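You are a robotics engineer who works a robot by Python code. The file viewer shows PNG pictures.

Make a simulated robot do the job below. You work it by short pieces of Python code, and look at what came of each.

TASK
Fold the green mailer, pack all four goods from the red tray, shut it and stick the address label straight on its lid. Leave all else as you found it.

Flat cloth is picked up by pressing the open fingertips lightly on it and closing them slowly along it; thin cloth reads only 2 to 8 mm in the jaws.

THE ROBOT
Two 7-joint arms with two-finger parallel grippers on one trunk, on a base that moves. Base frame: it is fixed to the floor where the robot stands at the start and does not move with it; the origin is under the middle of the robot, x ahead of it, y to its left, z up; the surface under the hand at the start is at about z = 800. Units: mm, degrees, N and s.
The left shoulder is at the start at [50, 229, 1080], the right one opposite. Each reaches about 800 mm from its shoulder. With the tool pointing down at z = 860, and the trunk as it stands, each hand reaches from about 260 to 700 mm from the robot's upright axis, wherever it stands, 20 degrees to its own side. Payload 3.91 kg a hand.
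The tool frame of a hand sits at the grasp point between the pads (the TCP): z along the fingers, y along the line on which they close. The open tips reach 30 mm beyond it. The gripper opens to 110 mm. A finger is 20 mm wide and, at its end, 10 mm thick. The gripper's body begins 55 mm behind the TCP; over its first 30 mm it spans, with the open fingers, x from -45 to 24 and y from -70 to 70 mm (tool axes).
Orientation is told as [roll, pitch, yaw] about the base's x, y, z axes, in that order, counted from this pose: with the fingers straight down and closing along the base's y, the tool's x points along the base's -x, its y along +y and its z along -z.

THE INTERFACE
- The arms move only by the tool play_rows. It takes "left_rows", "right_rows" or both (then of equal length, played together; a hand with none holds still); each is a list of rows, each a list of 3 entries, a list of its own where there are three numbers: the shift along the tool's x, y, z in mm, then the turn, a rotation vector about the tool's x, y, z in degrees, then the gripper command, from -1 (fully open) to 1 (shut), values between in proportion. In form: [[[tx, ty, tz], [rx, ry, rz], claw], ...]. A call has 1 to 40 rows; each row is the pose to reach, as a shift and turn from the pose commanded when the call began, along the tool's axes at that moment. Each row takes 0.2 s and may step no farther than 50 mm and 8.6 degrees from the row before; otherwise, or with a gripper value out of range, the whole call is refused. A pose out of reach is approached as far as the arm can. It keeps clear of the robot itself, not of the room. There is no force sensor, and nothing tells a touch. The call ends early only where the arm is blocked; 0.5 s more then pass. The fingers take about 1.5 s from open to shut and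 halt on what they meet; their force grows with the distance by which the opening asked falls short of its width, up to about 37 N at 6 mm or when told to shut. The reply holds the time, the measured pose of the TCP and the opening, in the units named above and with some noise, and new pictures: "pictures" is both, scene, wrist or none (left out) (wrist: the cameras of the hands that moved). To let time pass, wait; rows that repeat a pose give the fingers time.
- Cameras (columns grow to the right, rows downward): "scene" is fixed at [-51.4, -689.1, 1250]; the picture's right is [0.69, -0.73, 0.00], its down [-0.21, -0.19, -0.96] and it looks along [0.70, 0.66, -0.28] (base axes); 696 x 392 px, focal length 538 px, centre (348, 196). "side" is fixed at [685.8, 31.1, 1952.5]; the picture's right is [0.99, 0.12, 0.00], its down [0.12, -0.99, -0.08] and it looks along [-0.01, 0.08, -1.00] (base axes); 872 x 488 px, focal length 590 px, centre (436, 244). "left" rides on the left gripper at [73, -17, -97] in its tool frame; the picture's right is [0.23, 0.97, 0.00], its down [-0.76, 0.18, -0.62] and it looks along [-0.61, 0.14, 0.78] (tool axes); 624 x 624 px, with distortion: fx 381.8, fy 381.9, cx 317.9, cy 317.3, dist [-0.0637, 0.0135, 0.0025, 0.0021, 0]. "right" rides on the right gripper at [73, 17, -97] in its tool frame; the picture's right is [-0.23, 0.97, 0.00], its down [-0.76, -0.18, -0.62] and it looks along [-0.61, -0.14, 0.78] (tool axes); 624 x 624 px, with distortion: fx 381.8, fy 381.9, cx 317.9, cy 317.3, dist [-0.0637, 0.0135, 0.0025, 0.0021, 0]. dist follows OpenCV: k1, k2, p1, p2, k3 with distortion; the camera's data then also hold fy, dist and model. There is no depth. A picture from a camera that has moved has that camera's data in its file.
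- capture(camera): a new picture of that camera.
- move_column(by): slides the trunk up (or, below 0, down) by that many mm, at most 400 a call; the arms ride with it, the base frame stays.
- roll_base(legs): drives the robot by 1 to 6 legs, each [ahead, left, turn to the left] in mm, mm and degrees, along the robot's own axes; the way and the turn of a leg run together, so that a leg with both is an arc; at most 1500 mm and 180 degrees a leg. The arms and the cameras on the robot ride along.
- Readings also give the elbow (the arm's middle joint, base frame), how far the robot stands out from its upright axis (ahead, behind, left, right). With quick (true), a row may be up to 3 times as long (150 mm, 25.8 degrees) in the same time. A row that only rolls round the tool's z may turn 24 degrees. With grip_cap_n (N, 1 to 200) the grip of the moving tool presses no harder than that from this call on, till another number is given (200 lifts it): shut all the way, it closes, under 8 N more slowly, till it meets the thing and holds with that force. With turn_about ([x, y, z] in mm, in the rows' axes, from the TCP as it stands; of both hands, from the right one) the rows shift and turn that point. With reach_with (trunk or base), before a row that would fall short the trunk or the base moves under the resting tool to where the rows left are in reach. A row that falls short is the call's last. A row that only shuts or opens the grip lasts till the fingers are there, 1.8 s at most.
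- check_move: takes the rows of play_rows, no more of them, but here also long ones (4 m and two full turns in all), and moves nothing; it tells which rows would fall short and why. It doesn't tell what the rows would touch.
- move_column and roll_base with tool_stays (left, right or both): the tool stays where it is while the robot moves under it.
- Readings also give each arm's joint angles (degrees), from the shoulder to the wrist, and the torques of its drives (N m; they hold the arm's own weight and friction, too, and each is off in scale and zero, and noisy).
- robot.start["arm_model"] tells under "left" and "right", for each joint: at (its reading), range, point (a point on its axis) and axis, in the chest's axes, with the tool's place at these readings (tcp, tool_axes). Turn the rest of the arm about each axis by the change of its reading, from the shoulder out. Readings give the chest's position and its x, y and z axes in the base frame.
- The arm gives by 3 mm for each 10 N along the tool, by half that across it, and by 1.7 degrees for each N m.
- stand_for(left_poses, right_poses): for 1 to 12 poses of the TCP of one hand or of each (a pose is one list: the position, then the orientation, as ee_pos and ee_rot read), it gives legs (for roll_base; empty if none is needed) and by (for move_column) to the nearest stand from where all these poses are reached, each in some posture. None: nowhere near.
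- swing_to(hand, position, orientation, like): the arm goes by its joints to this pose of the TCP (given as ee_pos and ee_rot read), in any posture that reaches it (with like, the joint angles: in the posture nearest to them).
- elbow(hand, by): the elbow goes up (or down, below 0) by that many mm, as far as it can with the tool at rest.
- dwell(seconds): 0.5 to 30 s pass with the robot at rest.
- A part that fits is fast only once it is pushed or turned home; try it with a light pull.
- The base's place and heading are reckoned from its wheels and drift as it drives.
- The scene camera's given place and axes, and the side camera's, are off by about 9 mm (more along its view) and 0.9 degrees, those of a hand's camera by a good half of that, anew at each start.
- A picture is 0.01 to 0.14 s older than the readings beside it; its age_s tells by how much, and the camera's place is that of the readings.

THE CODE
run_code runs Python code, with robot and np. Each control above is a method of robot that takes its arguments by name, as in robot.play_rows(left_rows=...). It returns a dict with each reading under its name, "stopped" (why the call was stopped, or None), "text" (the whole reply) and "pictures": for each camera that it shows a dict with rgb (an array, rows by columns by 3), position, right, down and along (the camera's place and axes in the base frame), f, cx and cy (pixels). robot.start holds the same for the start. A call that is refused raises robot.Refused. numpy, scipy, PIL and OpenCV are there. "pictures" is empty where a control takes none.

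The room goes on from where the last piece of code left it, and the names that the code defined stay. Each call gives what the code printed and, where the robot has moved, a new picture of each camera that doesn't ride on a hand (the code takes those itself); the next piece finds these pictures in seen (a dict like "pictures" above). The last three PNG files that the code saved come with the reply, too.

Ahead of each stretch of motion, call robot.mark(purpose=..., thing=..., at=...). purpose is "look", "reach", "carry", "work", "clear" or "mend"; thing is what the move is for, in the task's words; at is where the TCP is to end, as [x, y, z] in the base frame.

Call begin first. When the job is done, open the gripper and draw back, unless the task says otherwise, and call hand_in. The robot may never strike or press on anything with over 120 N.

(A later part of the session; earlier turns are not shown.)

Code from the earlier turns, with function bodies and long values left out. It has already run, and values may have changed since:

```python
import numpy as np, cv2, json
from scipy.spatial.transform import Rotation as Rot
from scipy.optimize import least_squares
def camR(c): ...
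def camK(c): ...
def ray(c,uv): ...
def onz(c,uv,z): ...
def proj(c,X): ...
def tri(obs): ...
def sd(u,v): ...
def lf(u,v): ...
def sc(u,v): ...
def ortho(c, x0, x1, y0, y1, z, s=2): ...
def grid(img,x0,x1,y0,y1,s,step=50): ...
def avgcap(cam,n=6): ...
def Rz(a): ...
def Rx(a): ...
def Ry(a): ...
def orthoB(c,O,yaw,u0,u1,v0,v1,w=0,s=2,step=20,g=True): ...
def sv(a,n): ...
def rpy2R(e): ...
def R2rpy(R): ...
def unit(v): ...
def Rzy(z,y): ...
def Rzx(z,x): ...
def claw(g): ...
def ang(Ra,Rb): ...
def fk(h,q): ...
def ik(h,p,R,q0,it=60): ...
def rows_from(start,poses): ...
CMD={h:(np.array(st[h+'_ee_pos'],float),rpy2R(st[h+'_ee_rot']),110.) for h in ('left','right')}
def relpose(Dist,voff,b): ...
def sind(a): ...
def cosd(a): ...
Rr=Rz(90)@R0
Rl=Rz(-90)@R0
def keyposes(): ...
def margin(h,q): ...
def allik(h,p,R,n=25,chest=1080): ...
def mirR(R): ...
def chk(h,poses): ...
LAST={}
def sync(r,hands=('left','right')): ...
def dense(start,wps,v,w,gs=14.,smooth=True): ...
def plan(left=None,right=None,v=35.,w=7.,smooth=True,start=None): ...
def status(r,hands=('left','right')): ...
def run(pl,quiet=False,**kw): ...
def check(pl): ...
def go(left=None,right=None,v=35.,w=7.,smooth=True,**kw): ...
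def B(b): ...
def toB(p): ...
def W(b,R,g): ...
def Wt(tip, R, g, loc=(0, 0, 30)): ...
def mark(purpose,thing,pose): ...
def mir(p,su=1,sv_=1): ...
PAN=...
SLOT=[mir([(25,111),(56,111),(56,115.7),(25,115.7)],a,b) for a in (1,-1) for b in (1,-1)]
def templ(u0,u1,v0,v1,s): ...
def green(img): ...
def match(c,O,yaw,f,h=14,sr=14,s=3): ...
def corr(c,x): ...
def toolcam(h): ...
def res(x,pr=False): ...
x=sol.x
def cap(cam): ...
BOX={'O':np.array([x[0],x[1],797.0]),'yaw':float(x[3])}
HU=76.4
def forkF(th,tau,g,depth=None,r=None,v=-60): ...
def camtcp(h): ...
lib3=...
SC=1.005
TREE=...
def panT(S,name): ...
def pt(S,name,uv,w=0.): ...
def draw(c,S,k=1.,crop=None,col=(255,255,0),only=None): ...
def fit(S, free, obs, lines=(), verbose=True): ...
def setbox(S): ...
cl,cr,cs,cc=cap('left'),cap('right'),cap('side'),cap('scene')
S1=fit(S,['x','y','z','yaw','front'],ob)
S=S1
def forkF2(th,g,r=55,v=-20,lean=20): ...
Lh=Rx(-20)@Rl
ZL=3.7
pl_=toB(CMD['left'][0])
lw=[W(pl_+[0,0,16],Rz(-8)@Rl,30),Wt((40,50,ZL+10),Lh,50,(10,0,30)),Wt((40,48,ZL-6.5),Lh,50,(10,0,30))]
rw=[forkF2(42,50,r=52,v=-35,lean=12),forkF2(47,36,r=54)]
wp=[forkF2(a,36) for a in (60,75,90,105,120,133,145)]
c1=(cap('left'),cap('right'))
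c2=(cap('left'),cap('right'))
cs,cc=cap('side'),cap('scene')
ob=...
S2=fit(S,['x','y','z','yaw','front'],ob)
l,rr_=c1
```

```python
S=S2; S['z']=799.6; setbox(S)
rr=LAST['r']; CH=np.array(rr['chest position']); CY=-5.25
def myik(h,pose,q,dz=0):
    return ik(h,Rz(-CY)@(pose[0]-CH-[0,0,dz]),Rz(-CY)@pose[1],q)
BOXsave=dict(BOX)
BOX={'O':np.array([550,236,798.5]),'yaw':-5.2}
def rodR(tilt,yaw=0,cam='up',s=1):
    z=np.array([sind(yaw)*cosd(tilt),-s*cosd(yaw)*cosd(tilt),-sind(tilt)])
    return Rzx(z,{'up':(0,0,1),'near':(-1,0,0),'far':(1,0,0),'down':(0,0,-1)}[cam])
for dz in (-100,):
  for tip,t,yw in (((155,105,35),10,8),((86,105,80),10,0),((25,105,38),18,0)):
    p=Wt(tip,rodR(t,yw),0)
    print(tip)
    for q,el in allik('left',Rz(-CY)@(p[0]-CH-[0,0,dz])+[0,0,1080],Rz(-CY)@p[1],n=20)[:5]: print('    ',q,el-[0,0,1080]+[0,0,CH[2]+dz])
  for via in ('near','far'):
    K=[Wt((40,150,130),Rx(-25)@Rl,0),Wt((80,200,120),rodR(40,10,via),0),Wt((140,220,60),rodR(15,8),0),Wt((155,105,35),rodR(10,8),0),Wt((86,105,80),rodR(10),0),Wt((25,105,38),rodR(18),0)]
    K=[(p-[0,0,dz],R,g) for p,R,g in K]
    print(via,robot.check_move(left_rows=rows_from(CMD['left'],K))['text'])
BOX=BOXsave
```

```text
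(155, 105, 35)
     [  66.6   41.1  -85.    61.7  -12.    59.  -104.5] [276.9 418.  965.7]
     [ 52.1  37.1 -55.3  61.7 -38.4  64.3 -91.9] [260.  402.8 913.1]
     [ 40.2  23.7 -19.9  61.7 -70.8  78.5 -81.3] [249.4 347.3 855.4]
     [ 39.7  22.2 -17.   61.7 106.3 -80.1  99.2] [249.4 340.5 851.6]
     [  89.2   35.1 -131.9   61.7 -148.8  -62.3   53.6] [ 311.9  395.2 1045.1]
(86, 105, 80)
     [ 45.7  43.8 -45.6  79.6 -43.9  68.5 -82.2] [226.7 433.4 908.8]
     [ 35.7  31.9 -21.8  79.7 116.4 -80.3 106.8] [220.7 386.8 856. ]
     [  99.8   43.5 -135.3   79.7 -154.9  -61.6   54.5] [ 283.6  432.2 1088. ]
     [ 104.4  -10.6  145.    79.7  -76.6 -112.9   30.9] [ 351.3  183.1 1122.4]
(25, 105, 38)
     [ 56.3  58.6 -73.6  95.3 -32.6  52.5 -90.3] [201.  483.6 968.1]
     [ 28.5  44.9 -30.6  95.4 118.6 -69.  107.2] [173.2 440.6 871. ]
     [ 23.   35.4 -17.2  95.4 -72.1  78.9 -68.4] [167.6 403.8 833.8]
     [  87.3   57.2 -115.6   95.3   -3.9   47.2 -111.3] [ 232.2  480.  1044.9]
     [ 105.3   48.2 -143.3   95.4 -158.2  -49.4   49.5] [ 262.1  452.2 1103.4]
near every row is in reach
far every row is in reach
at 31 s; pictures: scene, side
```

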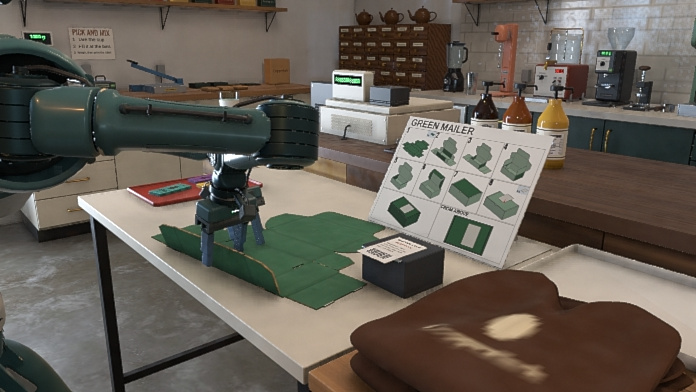

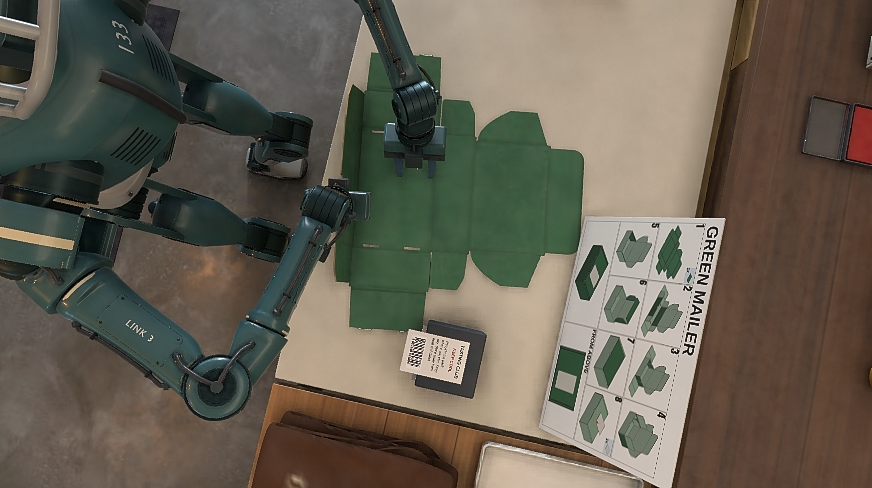

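```python
def wallpinch(th,v,g,r=60,base=None):
    R=Ry(-(90-th))@(Rr if base is None else base)
    return W(np.array([-HU,v,1.2])+r*np.array([-cosd(th),0,sind(th)]),R,g)
pp=wallpinch(72,-38,0)
mark('reach','green mailer',pp)
r=go(right=[wallpinch(72,-38,30),pp],v=14,w=5)
r=run({'right':[pp,pp]})
# pose of the box frame in the right tool frame
def grab(h):
    p,R,_=CMD[h]; return (R.T@(BOX['O']-p),R.T@Rz(BOX['yaw']))
def held(G,O,Rb,g=0.):
    R=Rb@G[1].T; return (np.array(O)-R@G[0],R,g)
GR=grab('right')
a=cap('right')
lw=[Wt((40,60,50),Lh,30,(10,0,30)),Wt((50,130,120),Rx(-25)@Rz(45)@Rl,10)]
mark('clear','green mailer',lw[-1])
r=go(left=lw,v=30)
sv(np.hstack([draw(a,S),draw(cap('right'),S)]),'h.png')
```

```text
TEXT ["right joints allow a turn about the tool's z of: [230.0, -200.0]"]
t 32.7
  right box [-92.7 -37.2  59.2] err [2.3 0.8 0.9] rot [ 0.2 -0.3 -0.1] gap 2.7 q [88, 24, -113, 118, 58, -71, 6] tau [11.46, -1.39, 5.12, 2.85, -0.13, -0.05, 0.17]
TEXT ["right joints allow a turn about the tool's z of: [230.0, -200.0]"]
t 33.2
  right box [-92.8 -37.2  59.2] err [2.2 0.8 0.9] rot [ 0.2 -0.4 -0. ] gap 2.7 q [88, 24, -113, 118, 57, -71, 6] tau [10.91, -1.44, 5.14, 3.05, 0.1, 0.07, 0.15]
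TEXT ["left joints allow a turn about the tool's z of: [180.0, -160.0]"]
t 35.6
  left box [ 50.4 143.2 149.2] err [0.4 0.5 2. ] rot [-0.  -0.5 -0. ] gap 9.7 q [75, 46, -76, 95, 94, -73, 8] tau [16.9, 1.07, 8.88, 0.93, 0.33, 0.22, -0.03]
at 36 s; pictures: scene, side, h.png
```

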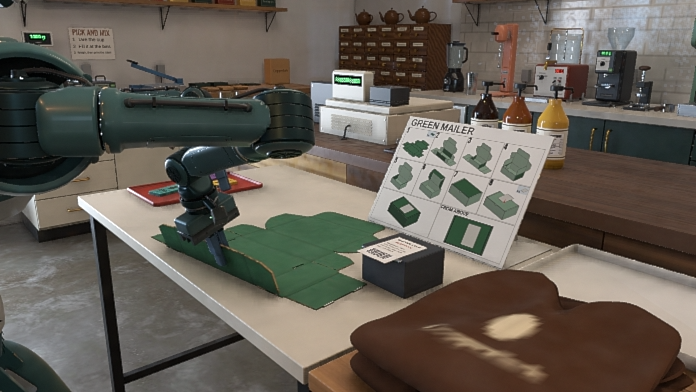

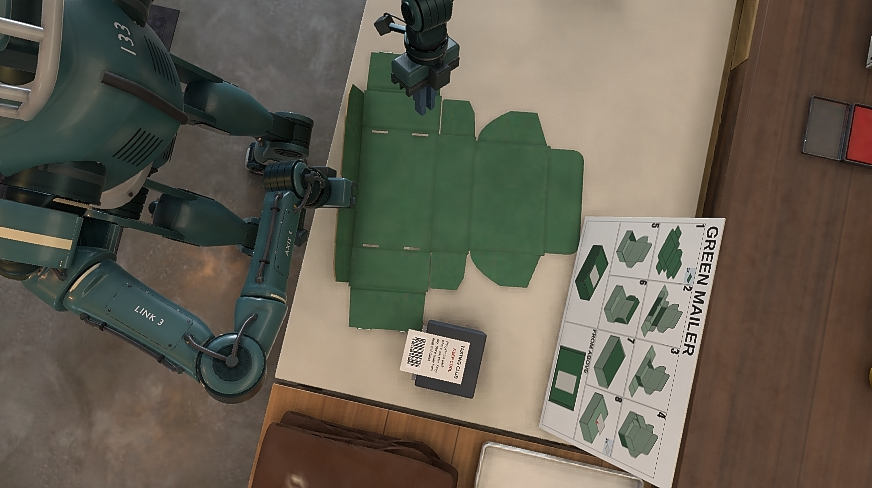

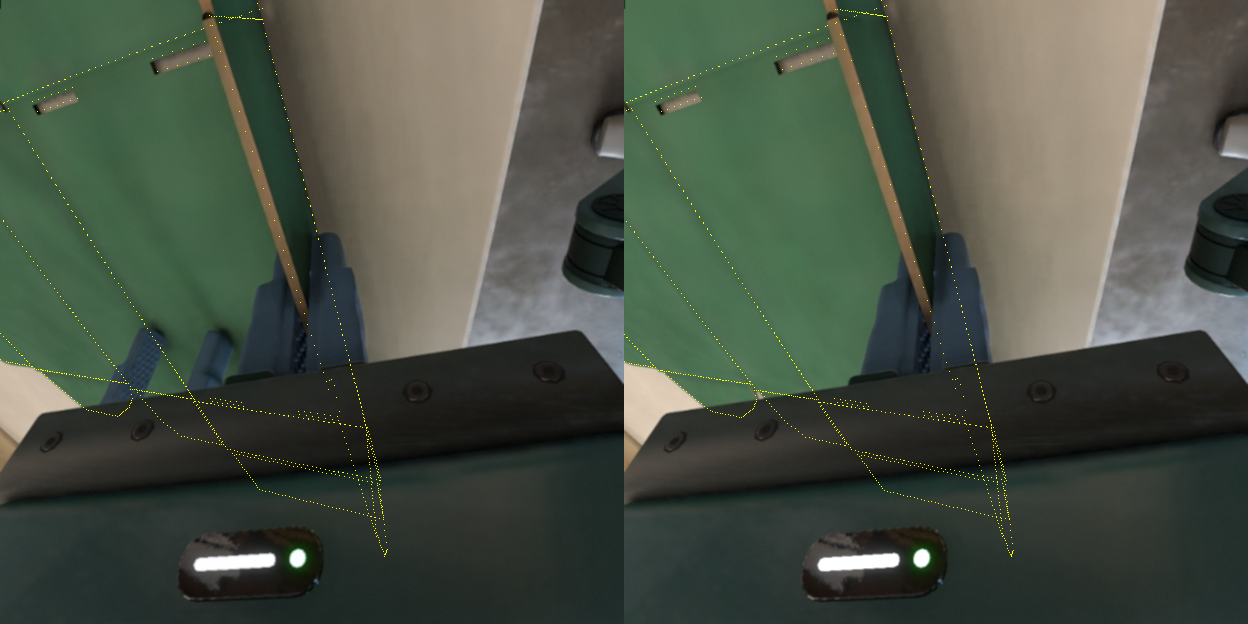

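```python
lib4=r'''
def boxpts(x0,x1,y0,y1,z0,z1,st=8):
    ax=[np.linspace(a,b,max(2,int(abs(b-a)/st)+1)) for a,b in ((x0,x1),(y0,y1),(z0,z1))]
    G=np.stack(np.meshgrid(*ax,indexing='ij'),-1); m=np.zeros(G.shape[:3],bool)
    m[[0,-1]]=1; m[:,[0,-1]]=1; m[:,:,[0,-1]]=1; return G[m]
def sph(c,r,n=150):
    i=np.arange(n)+.5; ph=np.arccos(1-2*i/n); th=np.pi*(1+5**.5)*i
    return np.array(c)+r*np.c_[np.cos(th)*np.sin(ph),np.sin(th)*np.sin(ph),np.cos(ph)]
def cyl(r,z0,z1): return np.array([(r*cosd(a),r*sind(a),z) for a in range(0,360,15) for z in np.arange(z0,z1+1,10)])
def gparts(h,g):
    s=-1 if h=='left' else 1
    F=lambda k:np.vstack([boxpts(-10,10,k*g/2,k*(g/2+10),8,30,4),boxpts(-10,10,k*g/2,k*(g/2+17),-55,8,6)])
    return {'f+':F(1),'f-':F(-1),'body':np.vstack([boxpts(-45,24,-70,70,-85,-55),boxpts(-45,32,-66,66,-115,-85)]),'cam':sph((84,s*20,-112),27),'wrist':np.vstack([cyl(42,-160,-115),sph((0,0,-190),56,250)])}
from matplotlib.path import Path as _Path
def pandist(S,n,X):
    R,t=panT(S,n); Y=(X-t)@R; poly=np.array(PAN[n])*SC
    ins=_Path(poly).contains_points(Y[:,:2]); d=np.full(len(X),1e9)
    for a,b in zip(poly,np.roll(poly,-1,0)):
        ab=b-a; s=np.clip((Y[:,:2]-a)@ab/max(1e-9,ab@ab),0,1); d=np.minimum(d,np.linalg.norm(Y[:,:2]-a-s[:,None]*ab,axis=1))
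    d[ins]=0; return np.hypot(d,Y[:,2])-1.3
def gworld(h,pose): return {k:v@pose[1].T+pose[0] for k,v in gparts(h,pose[2]).items()}
def clear(h,poses,S=None,thr=8,other=None,skip=()):
    from scipy.spatial import cKDTree
    out={}
    for i,pose in enumerate(poses):
        Si=S[i] if isinstance(S,list) else S
        ot=other[i] if isinstance(other,list) else other
        T=cKDTree(np.vstack(list(gworld('left' if h=='right' else 'right',ot).values()))) if ot else None
        for k,X in gworld(h,pose).items():
            D={'table':X[:,2].min()-798.5}
            if Si:
                for n in PAN:
                    if n not in skip: D[n]=pandist(Si,n,X).min()
            if T: D['other']=T.query(X)[0].min()
            for n,d in D.items():
                if d<(thr if n!='other' else 25): out.setdefault((k,n),[]).append((i,d))
    return '; '.join('%s/%s %.0f@%d[%d-%d]'%(k[0],k[1],min(d for i,d in v),min(v,key=lambda a:a[1])[0],v[0][0],v[-1][0]) for k,v in out.items()) or 'clear'
'''
try:
    exec(lib4)
except ImportError as e:
    print(e)
    lib4=lib4.replace("from matplotlib.path import Path as _Path","""class _Path:
    def __init__(s,p): s.p=p
    def contains_points(s,Q):
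        ins=np.zeros(len(Q),bool)
        for a,b in zip(s.p,np.roll(s.p,-1,0)):
            if a[1]!=b[1]: ins^=((a[1]>Q[:,1])!=(b[1]>Q[:,1]))&(Q[:,0]<(b[0]-a[0])*(Q[:,1]-a[1])/(b[1]-a[1])+a[0])
        return ins""")
    exec(lib4)
robot.mark(purpose='carry',thing='green mailer',at=[440,208,858])
r=robot.move_column(by=-60,tool_stays='right'); print(r['stopped'],r['chest position'])
CH=np.array(r['chest position'])
CMD['left']=(CMD['left'][0]-[0,0,60],CMD['left'][1],CMD['left'][2]); status(r)
O0=BOX['O'].copy(); y0=BOX['yaw']
BOX={'O':np.array([537.2,237.2,798.5]),'yaw':-5.25}
rw=[held(GR,O0+[-20,4,3],Rz(y0-1)),held(GR,BOX['O']+[0,0,3],Rz(BOX['yaw']))]
lw=[Wt((125,215,85),rodR(42,10,'near'),0),Wt((160,225,48),rodR(17,6,'up'),0)]
pl=plan(left=lw,right=rw,v=30,w=7.5)
S=dict(S,x=537.2,y=237.2,yaw=-5.25)
print(len(pl['left']),check(pl),clear('left',pl['left'],S,15))
```

```text
No module named 'matplotlib'
None [125.8, 260.9, 1101.5]
  left box [ 49.6 143.4  89.3] err [-0.4  0.7  2.1] rot [ 0.1 -0.4 -0.1] gap 9.7 q [74, 46, -76, 95, 94, -73, 8] tau [17.54, 0.58, 9.14, 1.09, 0.23, 0.28, 0.01]
  right box [-93.2 -37.5  59.3] err [1.7 0.5 1. ] rot [ 0.2 -0.1 -0. ] gap 2.7 q [95, 25, -108, 122, 66, -75, 4] tau [11.32, -0.33, 5.24, 0.63, -0.53, -0.14, 0.11]
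21 True clear
at 37 s; pictures: scene, side
```

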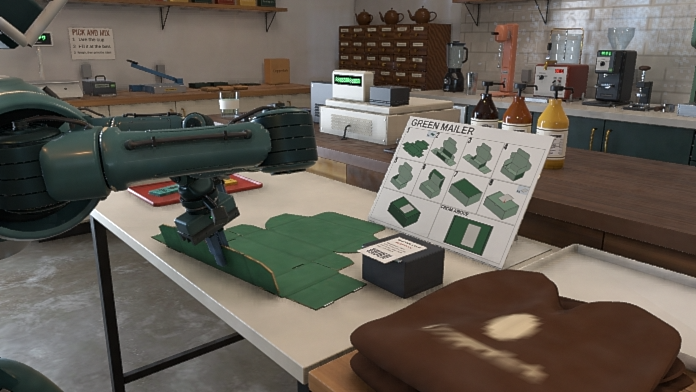

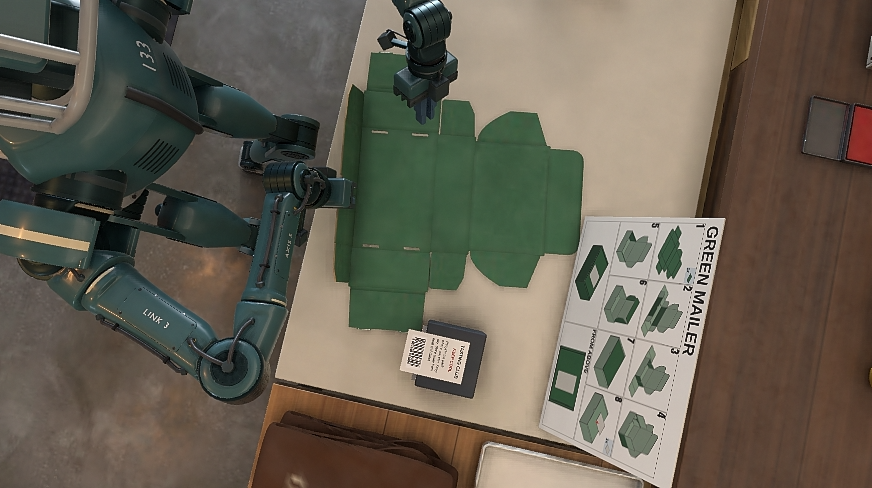

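```python
mark('carry','green mailer',rw[-1])
r=run(pl); print(r['left_elbow'])
def rolled(G,a,piv,lift=0.):
    Rb=Rz(BOX['yaw'])@Rx(a); O=B((0,piv,lift))-Rb@np.array([0,piv,0.]); return held(G,O,Rb),O
if r['left_elbow'][2]>850 and not r['stopped']:
    w1,_=rolled(GR,6,-188,1); w2,O=rolled(GR,12,-188,1)
    Sr=dict(S,x=O[0],y=O[1],z=O[2]+1.2,roll=12,sideR=14)
    pl=plan(right=[w1,w2],v=12,w=3)
    print(check(pl),clear('left',[CMD['left']],Sr,25))
    mark('work','green mailer',w2)
    r=run(pl)
    cl,cc,cs=cap('left'),cap('scene'),cap('side')
    sv(np.hstack([draw(cl,Sr),draw(cc,Sr,2.4375,(110,100,390,356))]),'h.png')
```

```text
TEXT ["left joints allow a turn about the tool's z of: [260.0, -100.0]", "right joints allow a turn about the tool's z of: [160.0, -210.0]"]
t 42.2
  left box [157.9 253.5  57. ] err [ 0.9 -0.   0.2] rot [ 0.3 -0.   0.2] gap 0.1 q [58, 43, -61, 47, 144, -81, 80] tau [18.94, 3.88, 6.51, 2.35, 0.98, -0.08, -0.01]
  right box [-94.4 -36.3  61.3] err [0.6 1.7 0. ] rot [0.1 0.1 0.4] gap 2.7 q [93, 17, -105, 129, 66, -84, 25] tau [11.56, -0.89, 5.64, 1.17, -0.29, -0.32, 0.1]
[420.5, 663.6, 978.5]
True clear
TEXT ["right joints allow a turn about the tool's z of: [170.0, -270.0]"]
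t 43.7
  right box [-94.4 -51.7  90.7] err [0.6 1.7 1.5] rot [-0.1  0.1 -0.1] gap 2.7 q [93, 30, -101, 137, 64, -76, 24] tau [9.88, -0.69, 5.5, 1.62, -0.49, 0.07, 0.24]
at 44 s; pictures: scene, side, h.png
```

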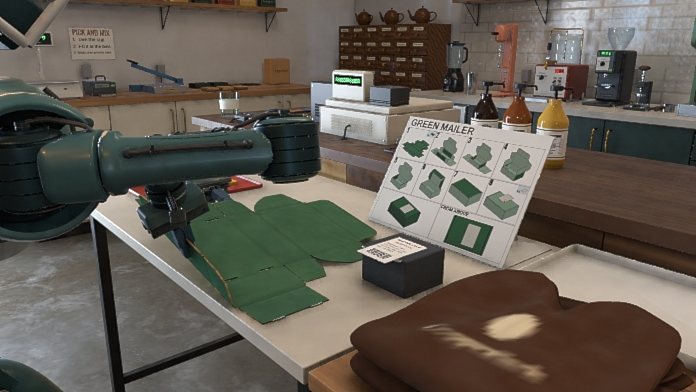

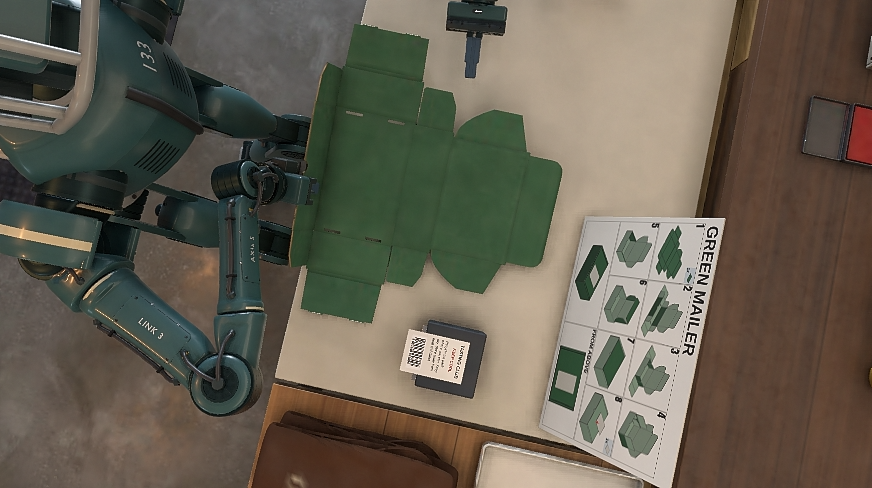

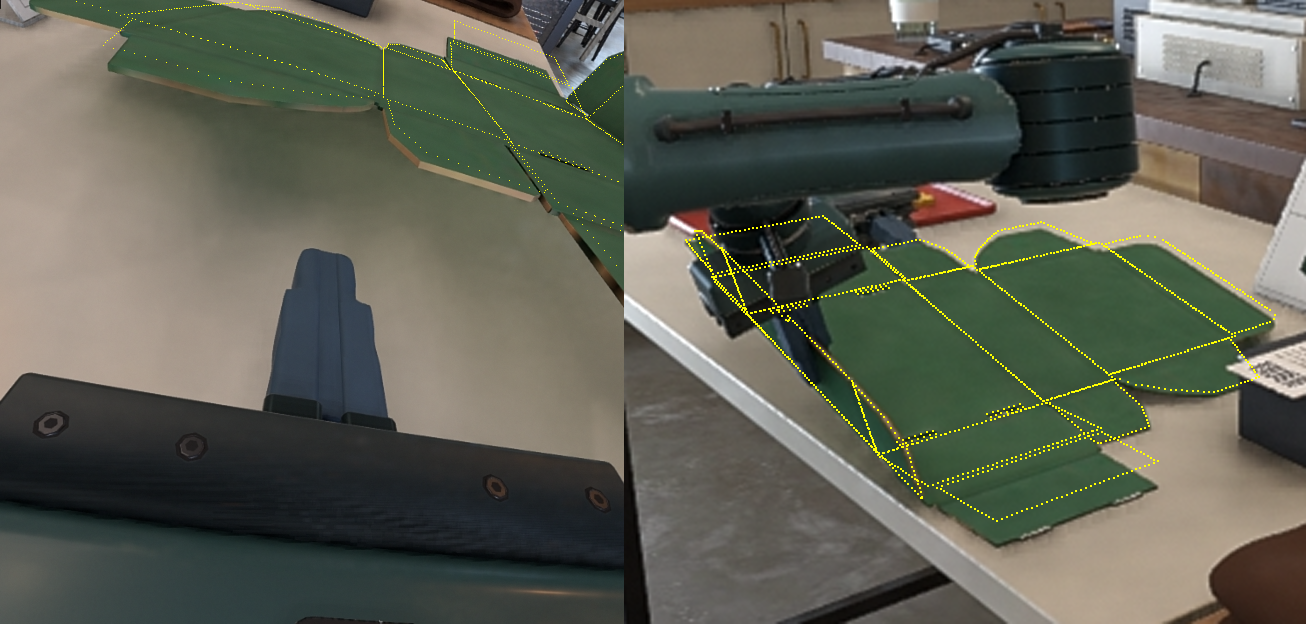

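```python
ins=Wt((158,104,32),rodR(14,5),0)
pl=plan(left=[Wt((160,170,35),rodR(14,5),0),ins],v=28)
print(check(pl),clear('left',pl['left'],Sr,10))
mark('reach','green mailer',ins)
r=run(pl)
w0=held(GR,BOX['O']+[0,0,0.3],Rz(BOX['yaw']))
mark('work','green mailer',w0)
r=go(right=[w1,w0],v=12,w=3)
Rh=Ry(-10)@Rr
def press1(u,v,w,g=100): return Wt((u,v,w),Rh,g,(0,-g/2,30))
rw=[(w0[0],w0[1],40.),press1(-46,20,30,80),press1(-42,92,22),press1(-42,92,-4)]
mark('work','green mailer',rw[-1])
r=go(right=rw,v=25,w=5)
cl,cr,cc,cs=cap('left'),cap('right'),cap('scene'),cap('side')
S=dict(S,back=28)
sv(np.hstack([draw(cl,S),draw(cr,S)]),'h.png')
```

```text
True body/table 9@5[3-5]; body/ebL 2@5[4-5]; body/sideL 3@5[4-5]; body/stripL 6@5[4-5]; body/inL 5@5[4-5]
TEXT ["left joints allow a turn about the tool's z of: [260.0, -90.0]"]
t 45.2
  left box [157.1 131.9  40.3] err [ 1.6 -1.1  1. ] rot [ 0.2  0.1 -0.1] gap 0.1 q [51, 35, -56, 57, 138, -68, 86] tau [18.69, 2.64, 7.03, 3.08, 0.94, -0.04, 0.0]
TEXT ["right joints allow a turn about the tool's z of: [160.0, -210.0]"]
t 46.8
  right box [-93.4 -38.   59. ] err [ 1.5 -0.   0.4] rot [ 0.1 -0.1 -0.4] gap 2.7 q [93, 17, -106, 129, 66, -84, 26] tau [11.1, -1.03, 5.51, 1.94, -0.22, 0.18, -0.4]
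TEXT ["right joints allow a turn about the tool's z of: [170.0, -190.0]"]
t 50.0
  right box [-96.9  91.9  26.7] err [-0.5 -0.1  9.8] rot [-0.  -2.4 -0.5] gap 100.3 q [87, -6, -104, 102, 72, -82, 23] tau [4.99, -1.73, 0.48, 0.0, 0.72, 1.65, -0.1]
at 50 s; pictures: scene, side, h.png
```

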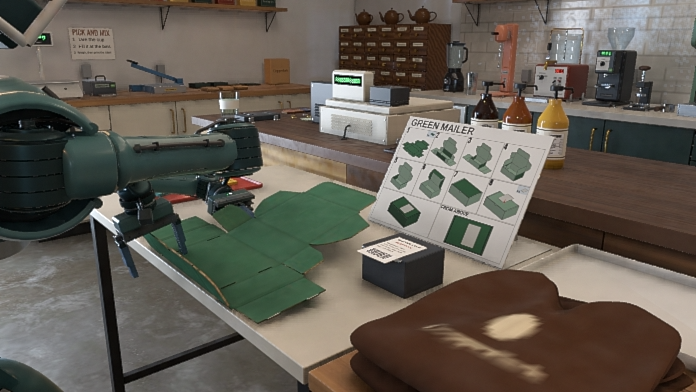

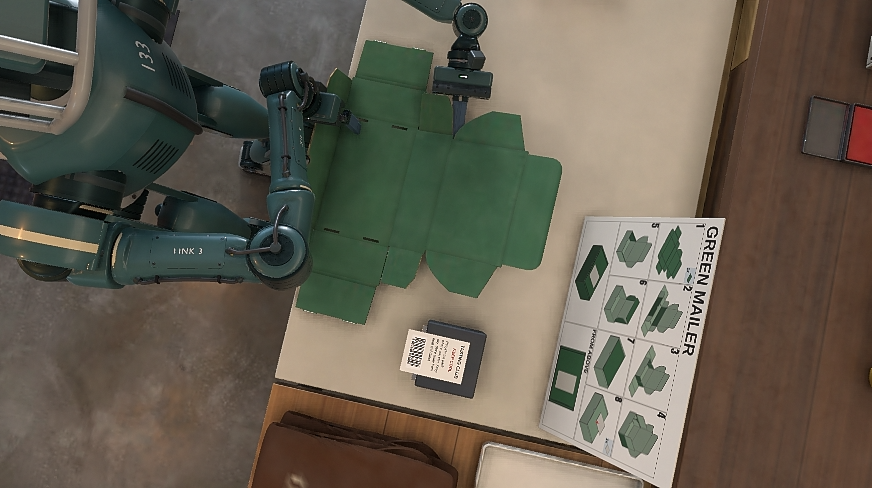

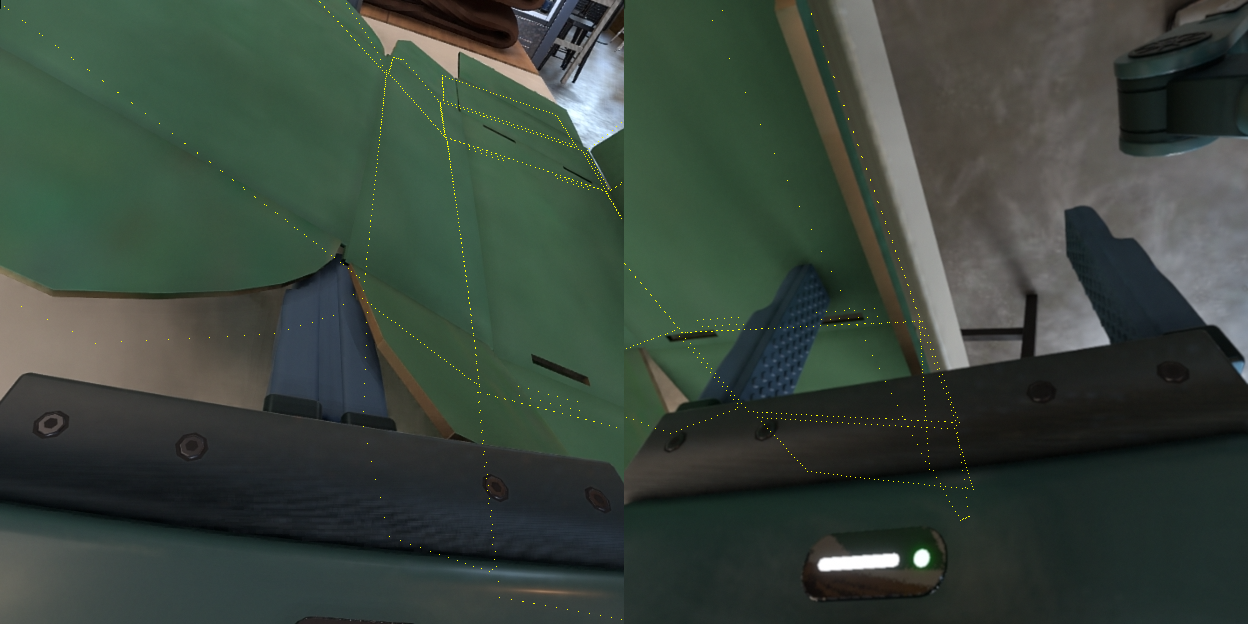

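```python
ob=[(cl,'base',(56,115.7),(531,362),1),(cl,'base',(25,115.7),(589,386),1),(cl,'base',(56,-113),(483,126),1),(cl,'base',(25,-113),(515,142),1),(cl,'base',(-25,-113),(564,167),1),(cl,'lid',(151,108),(342,245),1),(cl,'dustL',(270,174),(52,292),1),(cl,'inR',(70,-274),(459,53)),
(cs,'inR',(-70,-274),(296,309)),(cs,'inR',(70,-274),(364,324)),(cs,'inL',(-70,274),(366,40)),(cs,'inL',(70,274),(433,53)),(cs,'dustR',(270,-174),(477,297)),(cs,'dustL',(270,174),(521,115)),
(cc,'inR',(-70,-274),(258,322)),(cc,'inR',(70,-274),(325,290)),(cc,'dustR',(270,-174),(366,226)),(cr,'base',(56,113),(44,338),1),(cr,'base',(-56,113),(239,319),1)]
S3=fit(S,['x','y','z','yaw','pitch','roll','back','lid','sideR','sideL','dustL'],ob)
sv(np.hstack([draw(cl,S3),draw(cr,S3)]),'h.png')
sv(np.hstack([draw(cs,S3,2,(270,20,590,340)),draw(cc,S3,2.5,(110,100,390,356))]),'o.png')
```

```text
{'x': 538.7, 'y': 234.2, 'z': 810.1, 'yaw': -7.2, 'pitch': -6.5, 'roll': -0.3, 'back': 11.0, 'lid': -15.9, 'sideR': 1.3, 'sideL': 1.8, 'dustL': -76.5} res [ 0.8  2.7  0.2  1.5  0.1 -0.3  0.4 -0.   0.9  0.4  1.8  0.5 -1.  -0.  -0.3  0.7 -0.7 -2.5  0.4  0.4  0.6 -0.5  1.1 -0.1  1.6  1.3 -9.6 39.9  0.1 -0.8  0.9
 -0.9  5.2 12.2 -2.9 -0.6 -3.5 -2. ]
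at 50 s; pictures: h.png, o.png
```

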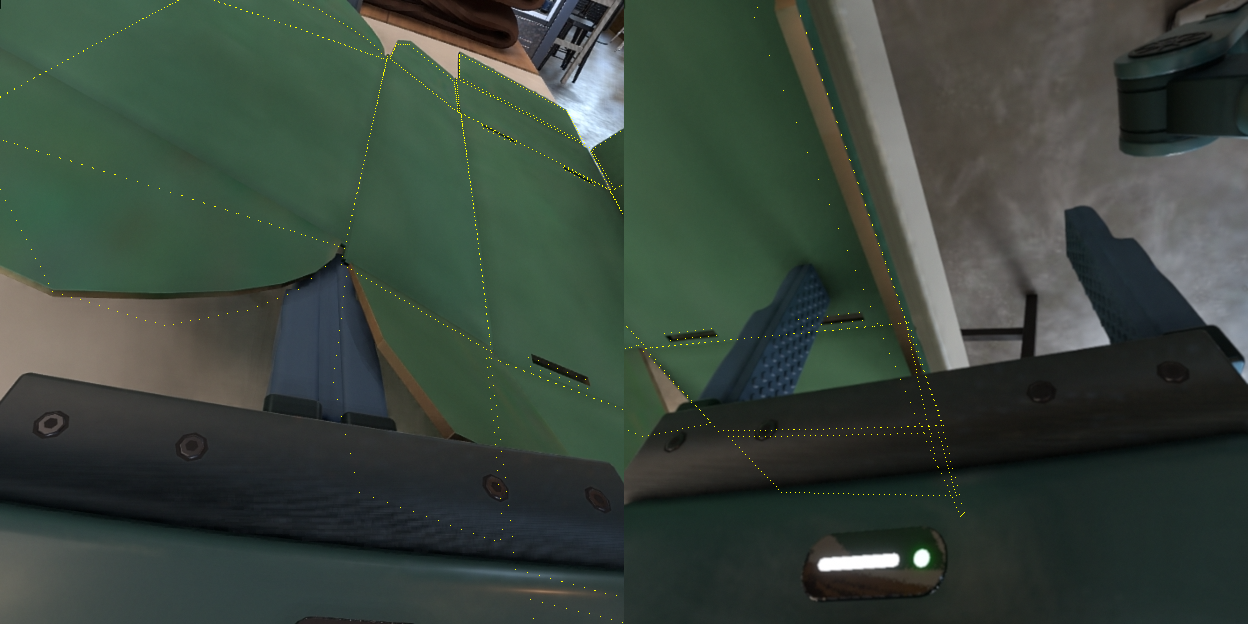

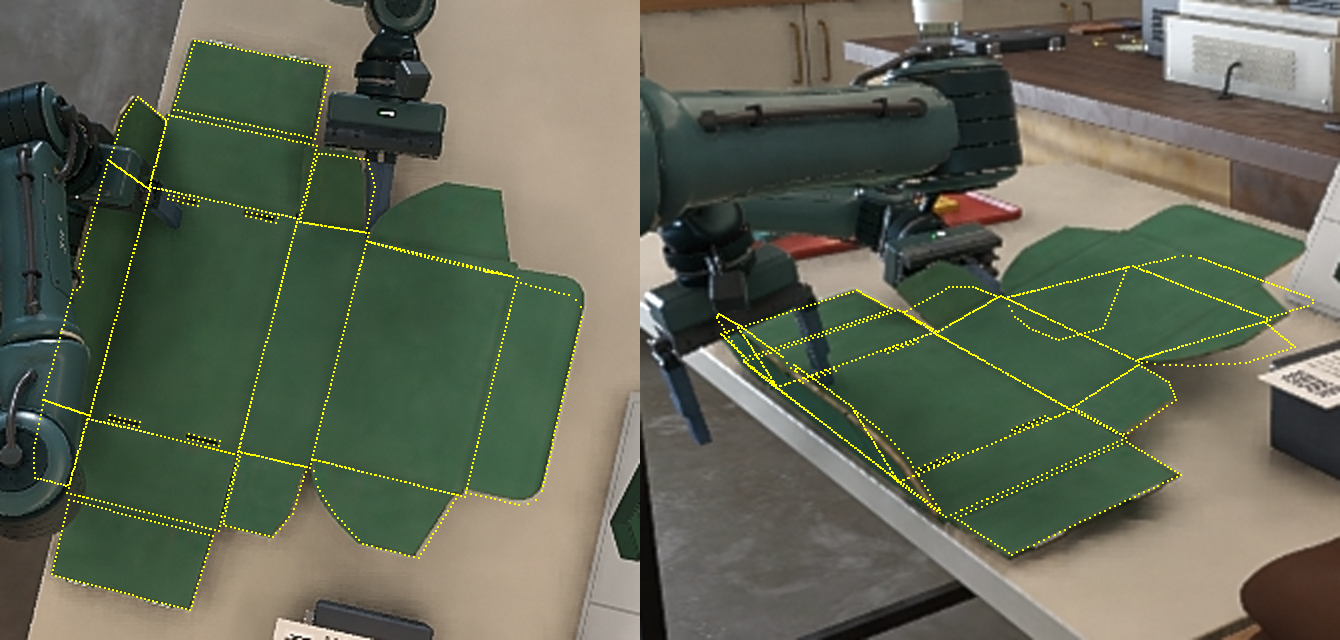

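```python
status(LAST['r'])
ob=[o for o in ob if not (o[0] is cc and o[1]=='dustR') and not (o[0] is cr)]+[(cc,'dustL',(270,174),(296.5,192))]
S3=fit(dict(S3,dustL=0,lid=0),['x','y','z','yaw','pitch','roll','back','lid','sideR','sideL'],ob)
S3=fit(dict(S3,ebL=20),['ebL'],[(cl,'ebL',(132,188),(440,437),1),(cl,'ebL',(145,162),(384,347),1)])
print(clear('left',[CMD['left']],S3,10))
sv(np.hstack([draw(cs,None,5,(400,50,520,170)),draw(cc,None,5,(180,150,300,270))]),'o.png')
```

```text
left box [154.5 134.2  40.4] err [-1.   1.2  1.1] rot [ 0.2 -0.  -0.1] gap 0.1 q [51, 35, -56, 57, 138, -68, 85] tau [21.44, 2.14, 8.58, 4.97, 1.83, -0.21, 0.11]
  right box [-96.9  91.9  26.7] err [-0.5 -0.1  9.8] rot [-0.  -2.4 -0.5] gap 100.3 q [87, -6, -104, 102, 72, -82, 23] tau [4.99, -1.73, 0.48, 0.0, 0.72, 1.65, -0.1]
{'x': 536.4, 'y': 230.2, 'z': 808.5, 'yaw': -7.4, 'pitch': -6.2, 'roll': -0.2, 'back': 9.6, 'lid': -18.9, 'sideR': 2.1, 'sideL': 4.6} res [  -0.5   -3.3   -2.    -4.8    0.5    0.6    0.6    0.5    0.7    0.4    2.2    0.5 -143.4    2.4    1.8    0.7   -2.8   -0.9   -1.6    2.4   -1.1   -0.
   -0.3    0.8   -0.6    3.7   -1.8   11.2   -0.2    0.5    1.1    0.6  -12.7   15.9]
{'ebL': 21.3} res [-10.9  -5.3 -15.3  -7.8]
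f+/back -1@0[0-0]; f+/lid 5@0[0-0]; f+/ebL -1@0[0-0]; f+/dustL -1@0[0-0]; f-/back 5@0[0-0]; f-/lid 6@0[0-0]; f-/ebL 7@0[0-0]; f-/dustL -1@0[0-0]; body/table 9@0[0-0]; body/ebL 7@0[0-0]; body/sideL 1@0[0-0]; body/stripL 1@0[0-0]; body/inL -0@0[0-0]
at 50 s; pictures: o.png
```

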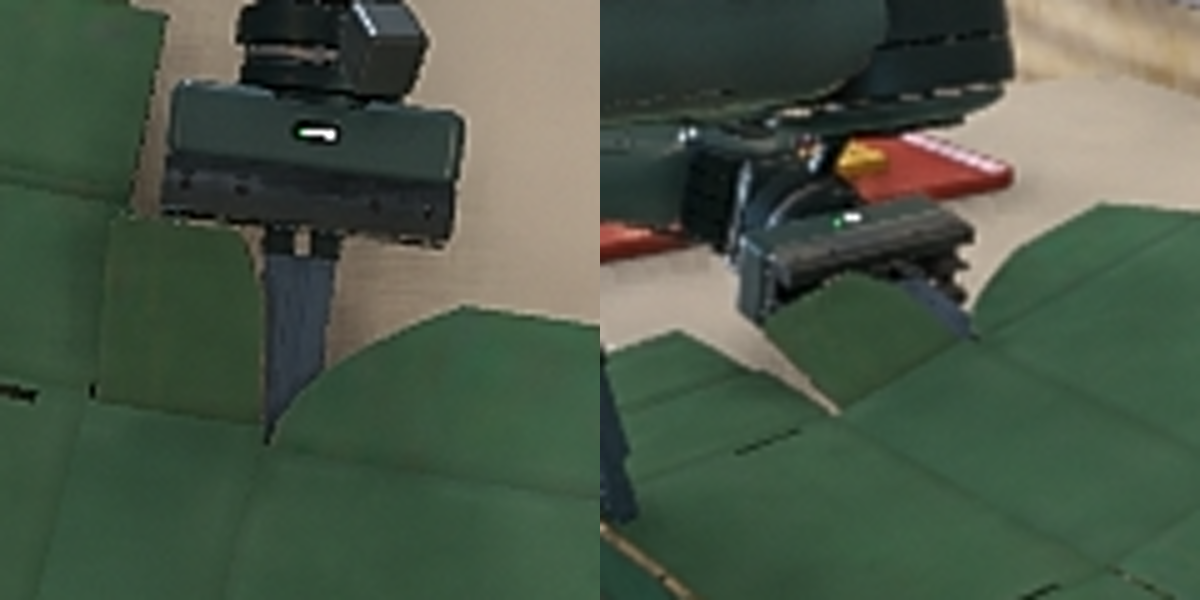

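```python
ob=[o for o in ob if not (o[0] is cl and o[1]=='dustL')]+[(cl,'dustL',(216,174),(52,292),1),(cr,'base',(56,113),(44,338),1),(cr,'base',(-56,113),(239,319),1)]
S3=fit(dict(S3,lid=0),['x','y','z','yaw','pitch','roll','back','lid','sideR','sideL'],ob)
S=dict(S3,z=800.,pitch=0,roll=0,sideL=0,sideR=0,lid=0,ebL=15); setbox(S)
def rodB(th,rc,tilt,yaw,v=103):
    e=np.array([cosd(th),0,sind(th)]); n=np.array([sind(th),0,-cosd(th)])
    return Wt(np.array([HU,v,1.5])+rc*e+n*(10*(abs(sind(th))+abs(cosd(th)))+1.3),rodR(tilt,yaw),0)
TH=[42,55,70,85,100]
lw=[rodB(42,74,14,0),rodB(55,71,14,-4),rodB(70,68,14,-8),rodB(85,66,15,-10),rodB(100,64,16,-10)]
pr=CMD['right']; rw=[(pr[0]-[0,0,3],pr[1],pr[2])]
print(toB(CMD['left'][0]),toB(lw[0][0]))
print(clear('left',lw,[dict(S,back=t) for t in TH],4,other=pr))
print(clear('right',[pr]*5,[dict(S,back=t) for t in TH],6,skip=('base',)))
pl=plan(left=lw,right=rw,v=10,w=4); assert check(pl)
mark('work','green mailer',lw[-1])
r=run(pl)
cl,cr,cc,cs=cap('left'),cap('right'),cap('scene'),cap('side')
S['back']=100
sv(np.hstack([draw(cl,S),draw(cc,S,2.4375,(110,100,390,356))]),'h.png')
```

```text
{'x': 538.3, 'y': 233.5, 'z': 810.0, 'yaw': -7.3, 'pitch': -6.3, 'roll': -0.1, 'back': 10.3, 'lid': 2.1, 'sideR': 1.7, 'sideL': 2.1} res [  0.9   1.1   0.4  -0.1  -0.1   0.2   0.2   0.4   0.8   0.6   1.6   1.    0.1   0.9  -1.1  -2.3   0.    0.8   0.4  -0.5   1.    0.1  -0.4   1.2  -0.2   1.2
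  -0.1  -0.7   0.9  -0.5 -15.8  -1.7  -0.9   0.4  -3.7  -1.7  -4.   -2.4]
[149.1 141.9  39.3] [141.7 132.1  46.8]
f+/back -1@0[0-4]; f+/lid -1@0[0-4]; f+/ebL -1@0[0-4]; f+/dustL -0@0[0-4]; f-/dustL 1@0[0-0]; body/ebL 1@0[0-0]
f+/table -23@0[0-4]; f-/table -4@0[0-4]; body/front -0@0[0-4]; body/efL 2@0[0-4]
TEXT ["left joints allow a turn about the tool's z of: [270.0, -90.0]", "right joints allow a turn about the tool's z of: [170.0, -190.0]"]
t 52.4
  left box [ 84.4 130.8  76.8] err [ 1.4 -0.6  1.8] rot [ 0.1 -0.6  0.2] gap 0.1 q [54, 40, -60, 69, 138, -78, 88] tau [18.08, 1.96, 8.18, 4.93, 1.91, -0.91, 0.06]
  right box [-100.2   91.9   24.1] err [ 0.9 -0.1 10.2] rot [-0.  -2.6 -0.9] gap 100.2 q [87, -7, -104, 102, 72, -82, 23] tau [4.73, -1.51, 0.64, -0.31, 0.15, 1.83, -0.28]
at 52 s; pictures: scene, side, h.png
```

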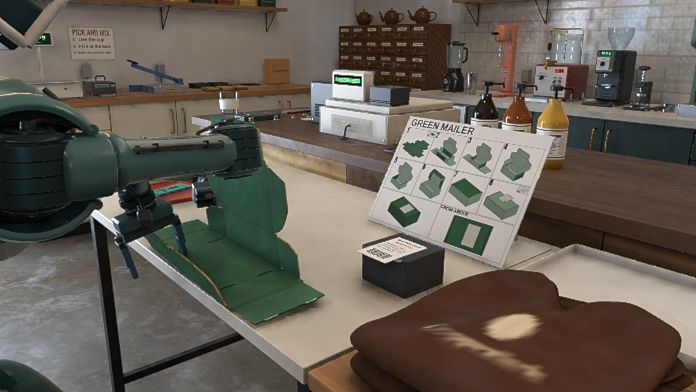

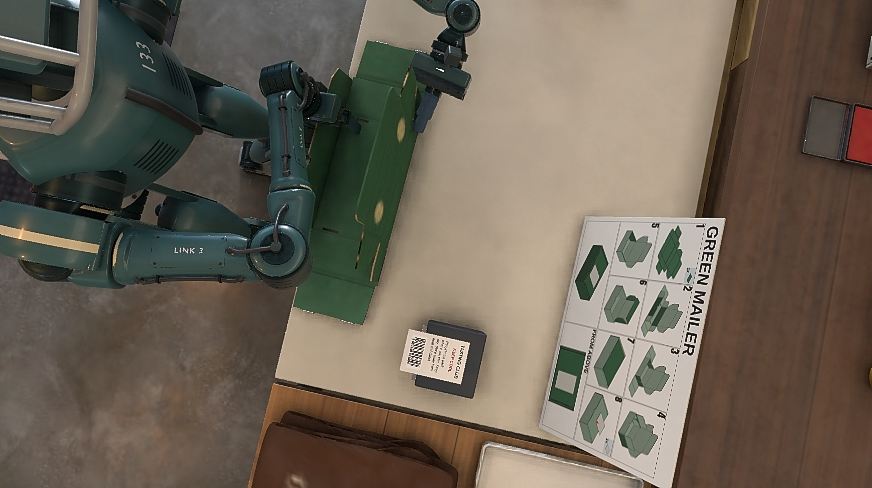

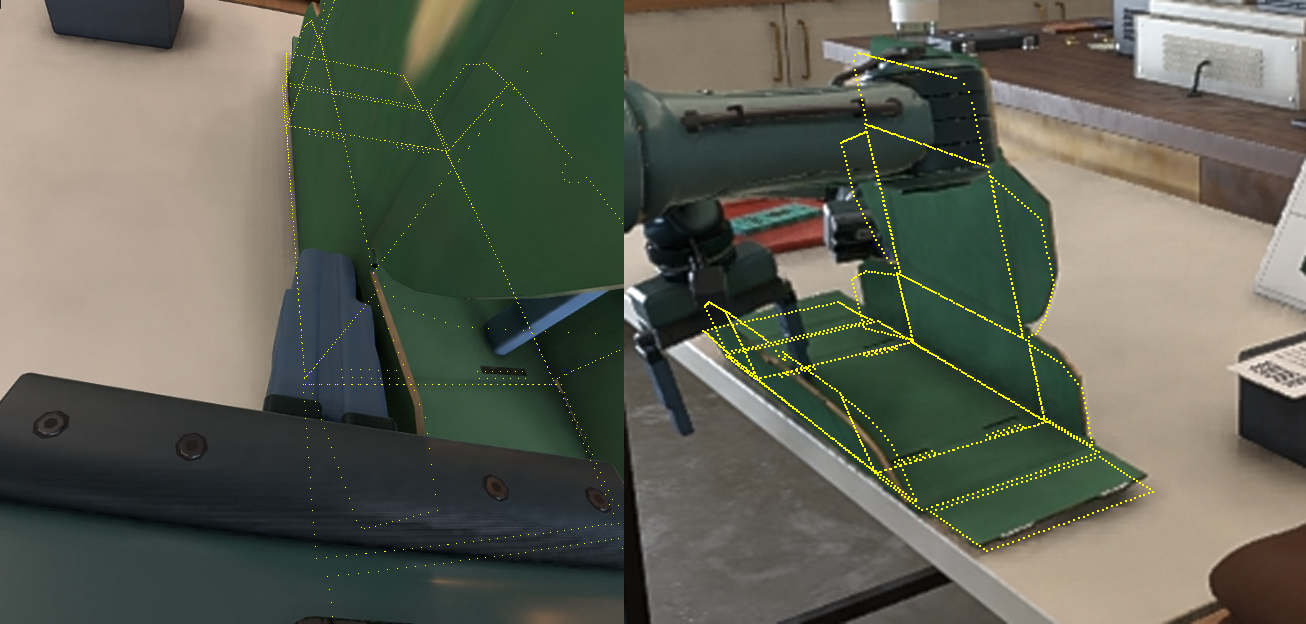

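```python
print(toB(r['right_elbow']))
TH=[112,124,136,148]
lw=[rodB(112,63,17,-9),rodB(124,62,19,-7),rodB(136,61,21,-5),rodB(148,60,22,-3)]
print(clear('left',lw,[dict(S,back=t,lid=min(0,110-t),ebL=5) for t in TH],4,other=CMD['right']))
pl=plan(left=lw,v=10,w=4); assert check(pl)
mark('work','green mailer',lw[-1])
r=run(pl); status(r,['right'])
cl1,cc1,cs1=cap('left'),cap('scene'),cap('side')
sv(np.hstack([draw(cl1,dict(S,back=148,lid=-38)),draw(cc1,dict(S,back=148,lid=-38),2.4375,(110,100,390,356))]),'h.png')
```

```text
[ -49.6 -186.   280.5]
f+/back 1@1[0-3]; f+/ebL 1@0[0-2]; body/dustL 1@3[3-3]
TEXT ["left joints allow a turn about the tool's z of: [280.0, -90.0]"]
t 54.1
  left box [ 38.5 130.1  65.6] err [ 3.5 -0.7  8.3] rot [-0.4 -1.1  0.9] gap 0.1 q [47, 52, -60, 90, 133, -61, 95] tau [7.27, 3.61, 2.0, 4.21, -0.01, -1.75, 0.07]
  right box [-103.6   93.9   22.7] err [-2.4  1.9  8.8] rot [ 0.2 -2.1 -0.4] gap 99.7 q [86, -7, -104, 102, 72, -81, 22] tau [6.04, 1.02, 0.79, -1.52, -0.01, 0.95, -0.16]
at 54 s; pictures: scene, side, h.png
```

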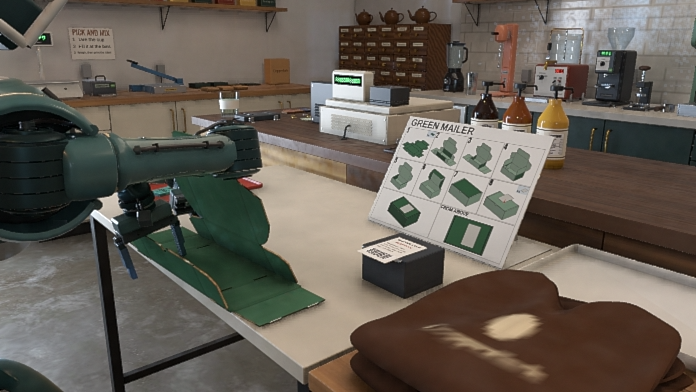

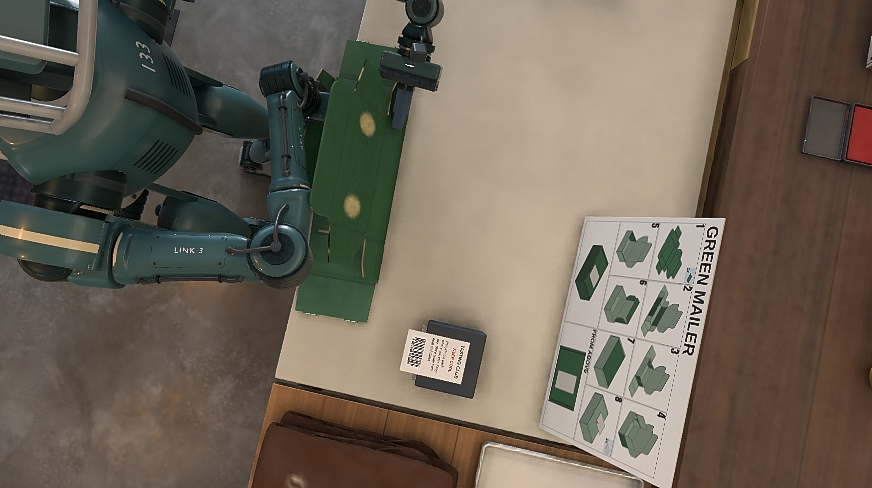

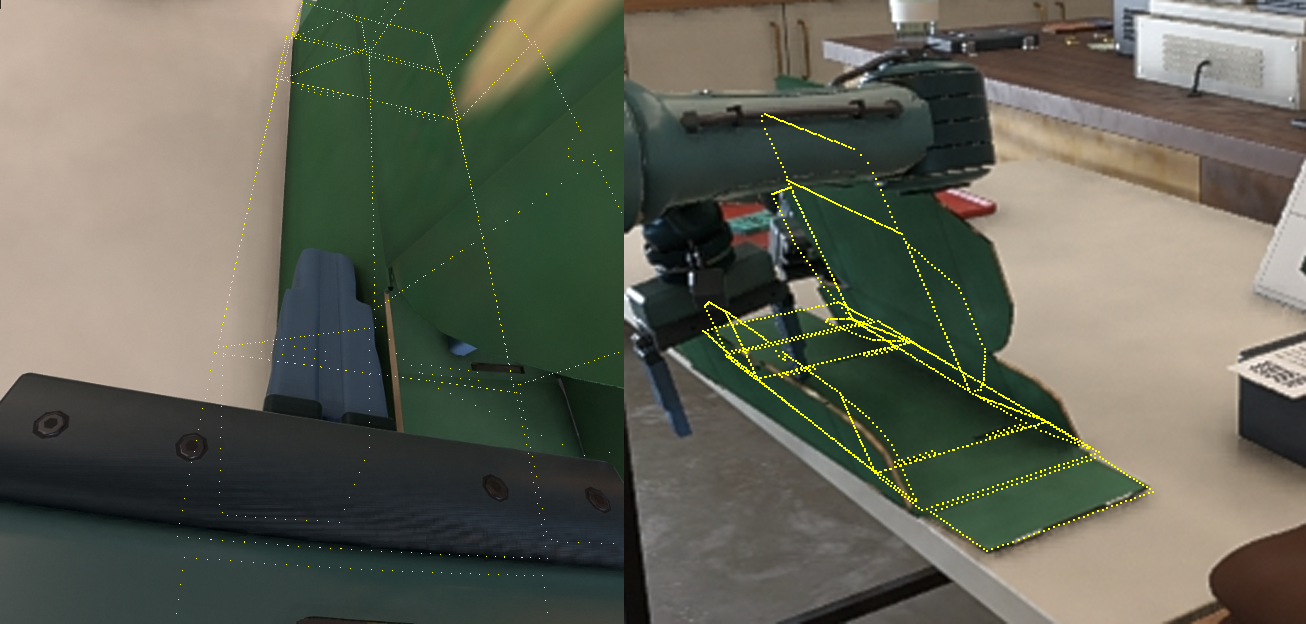

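```python
cr1=cap('right')
sv(np.hstack([draw(cs1,None,3,(260,20,460,340)),draw(cc1,None,4,(110,110,340,350))]),'o.png')
sv(np.hstack([cl1['rgb'],cr1['rgb']]),'h.png')
```

```text
at 54 s; pictures: o.png, h.png
```

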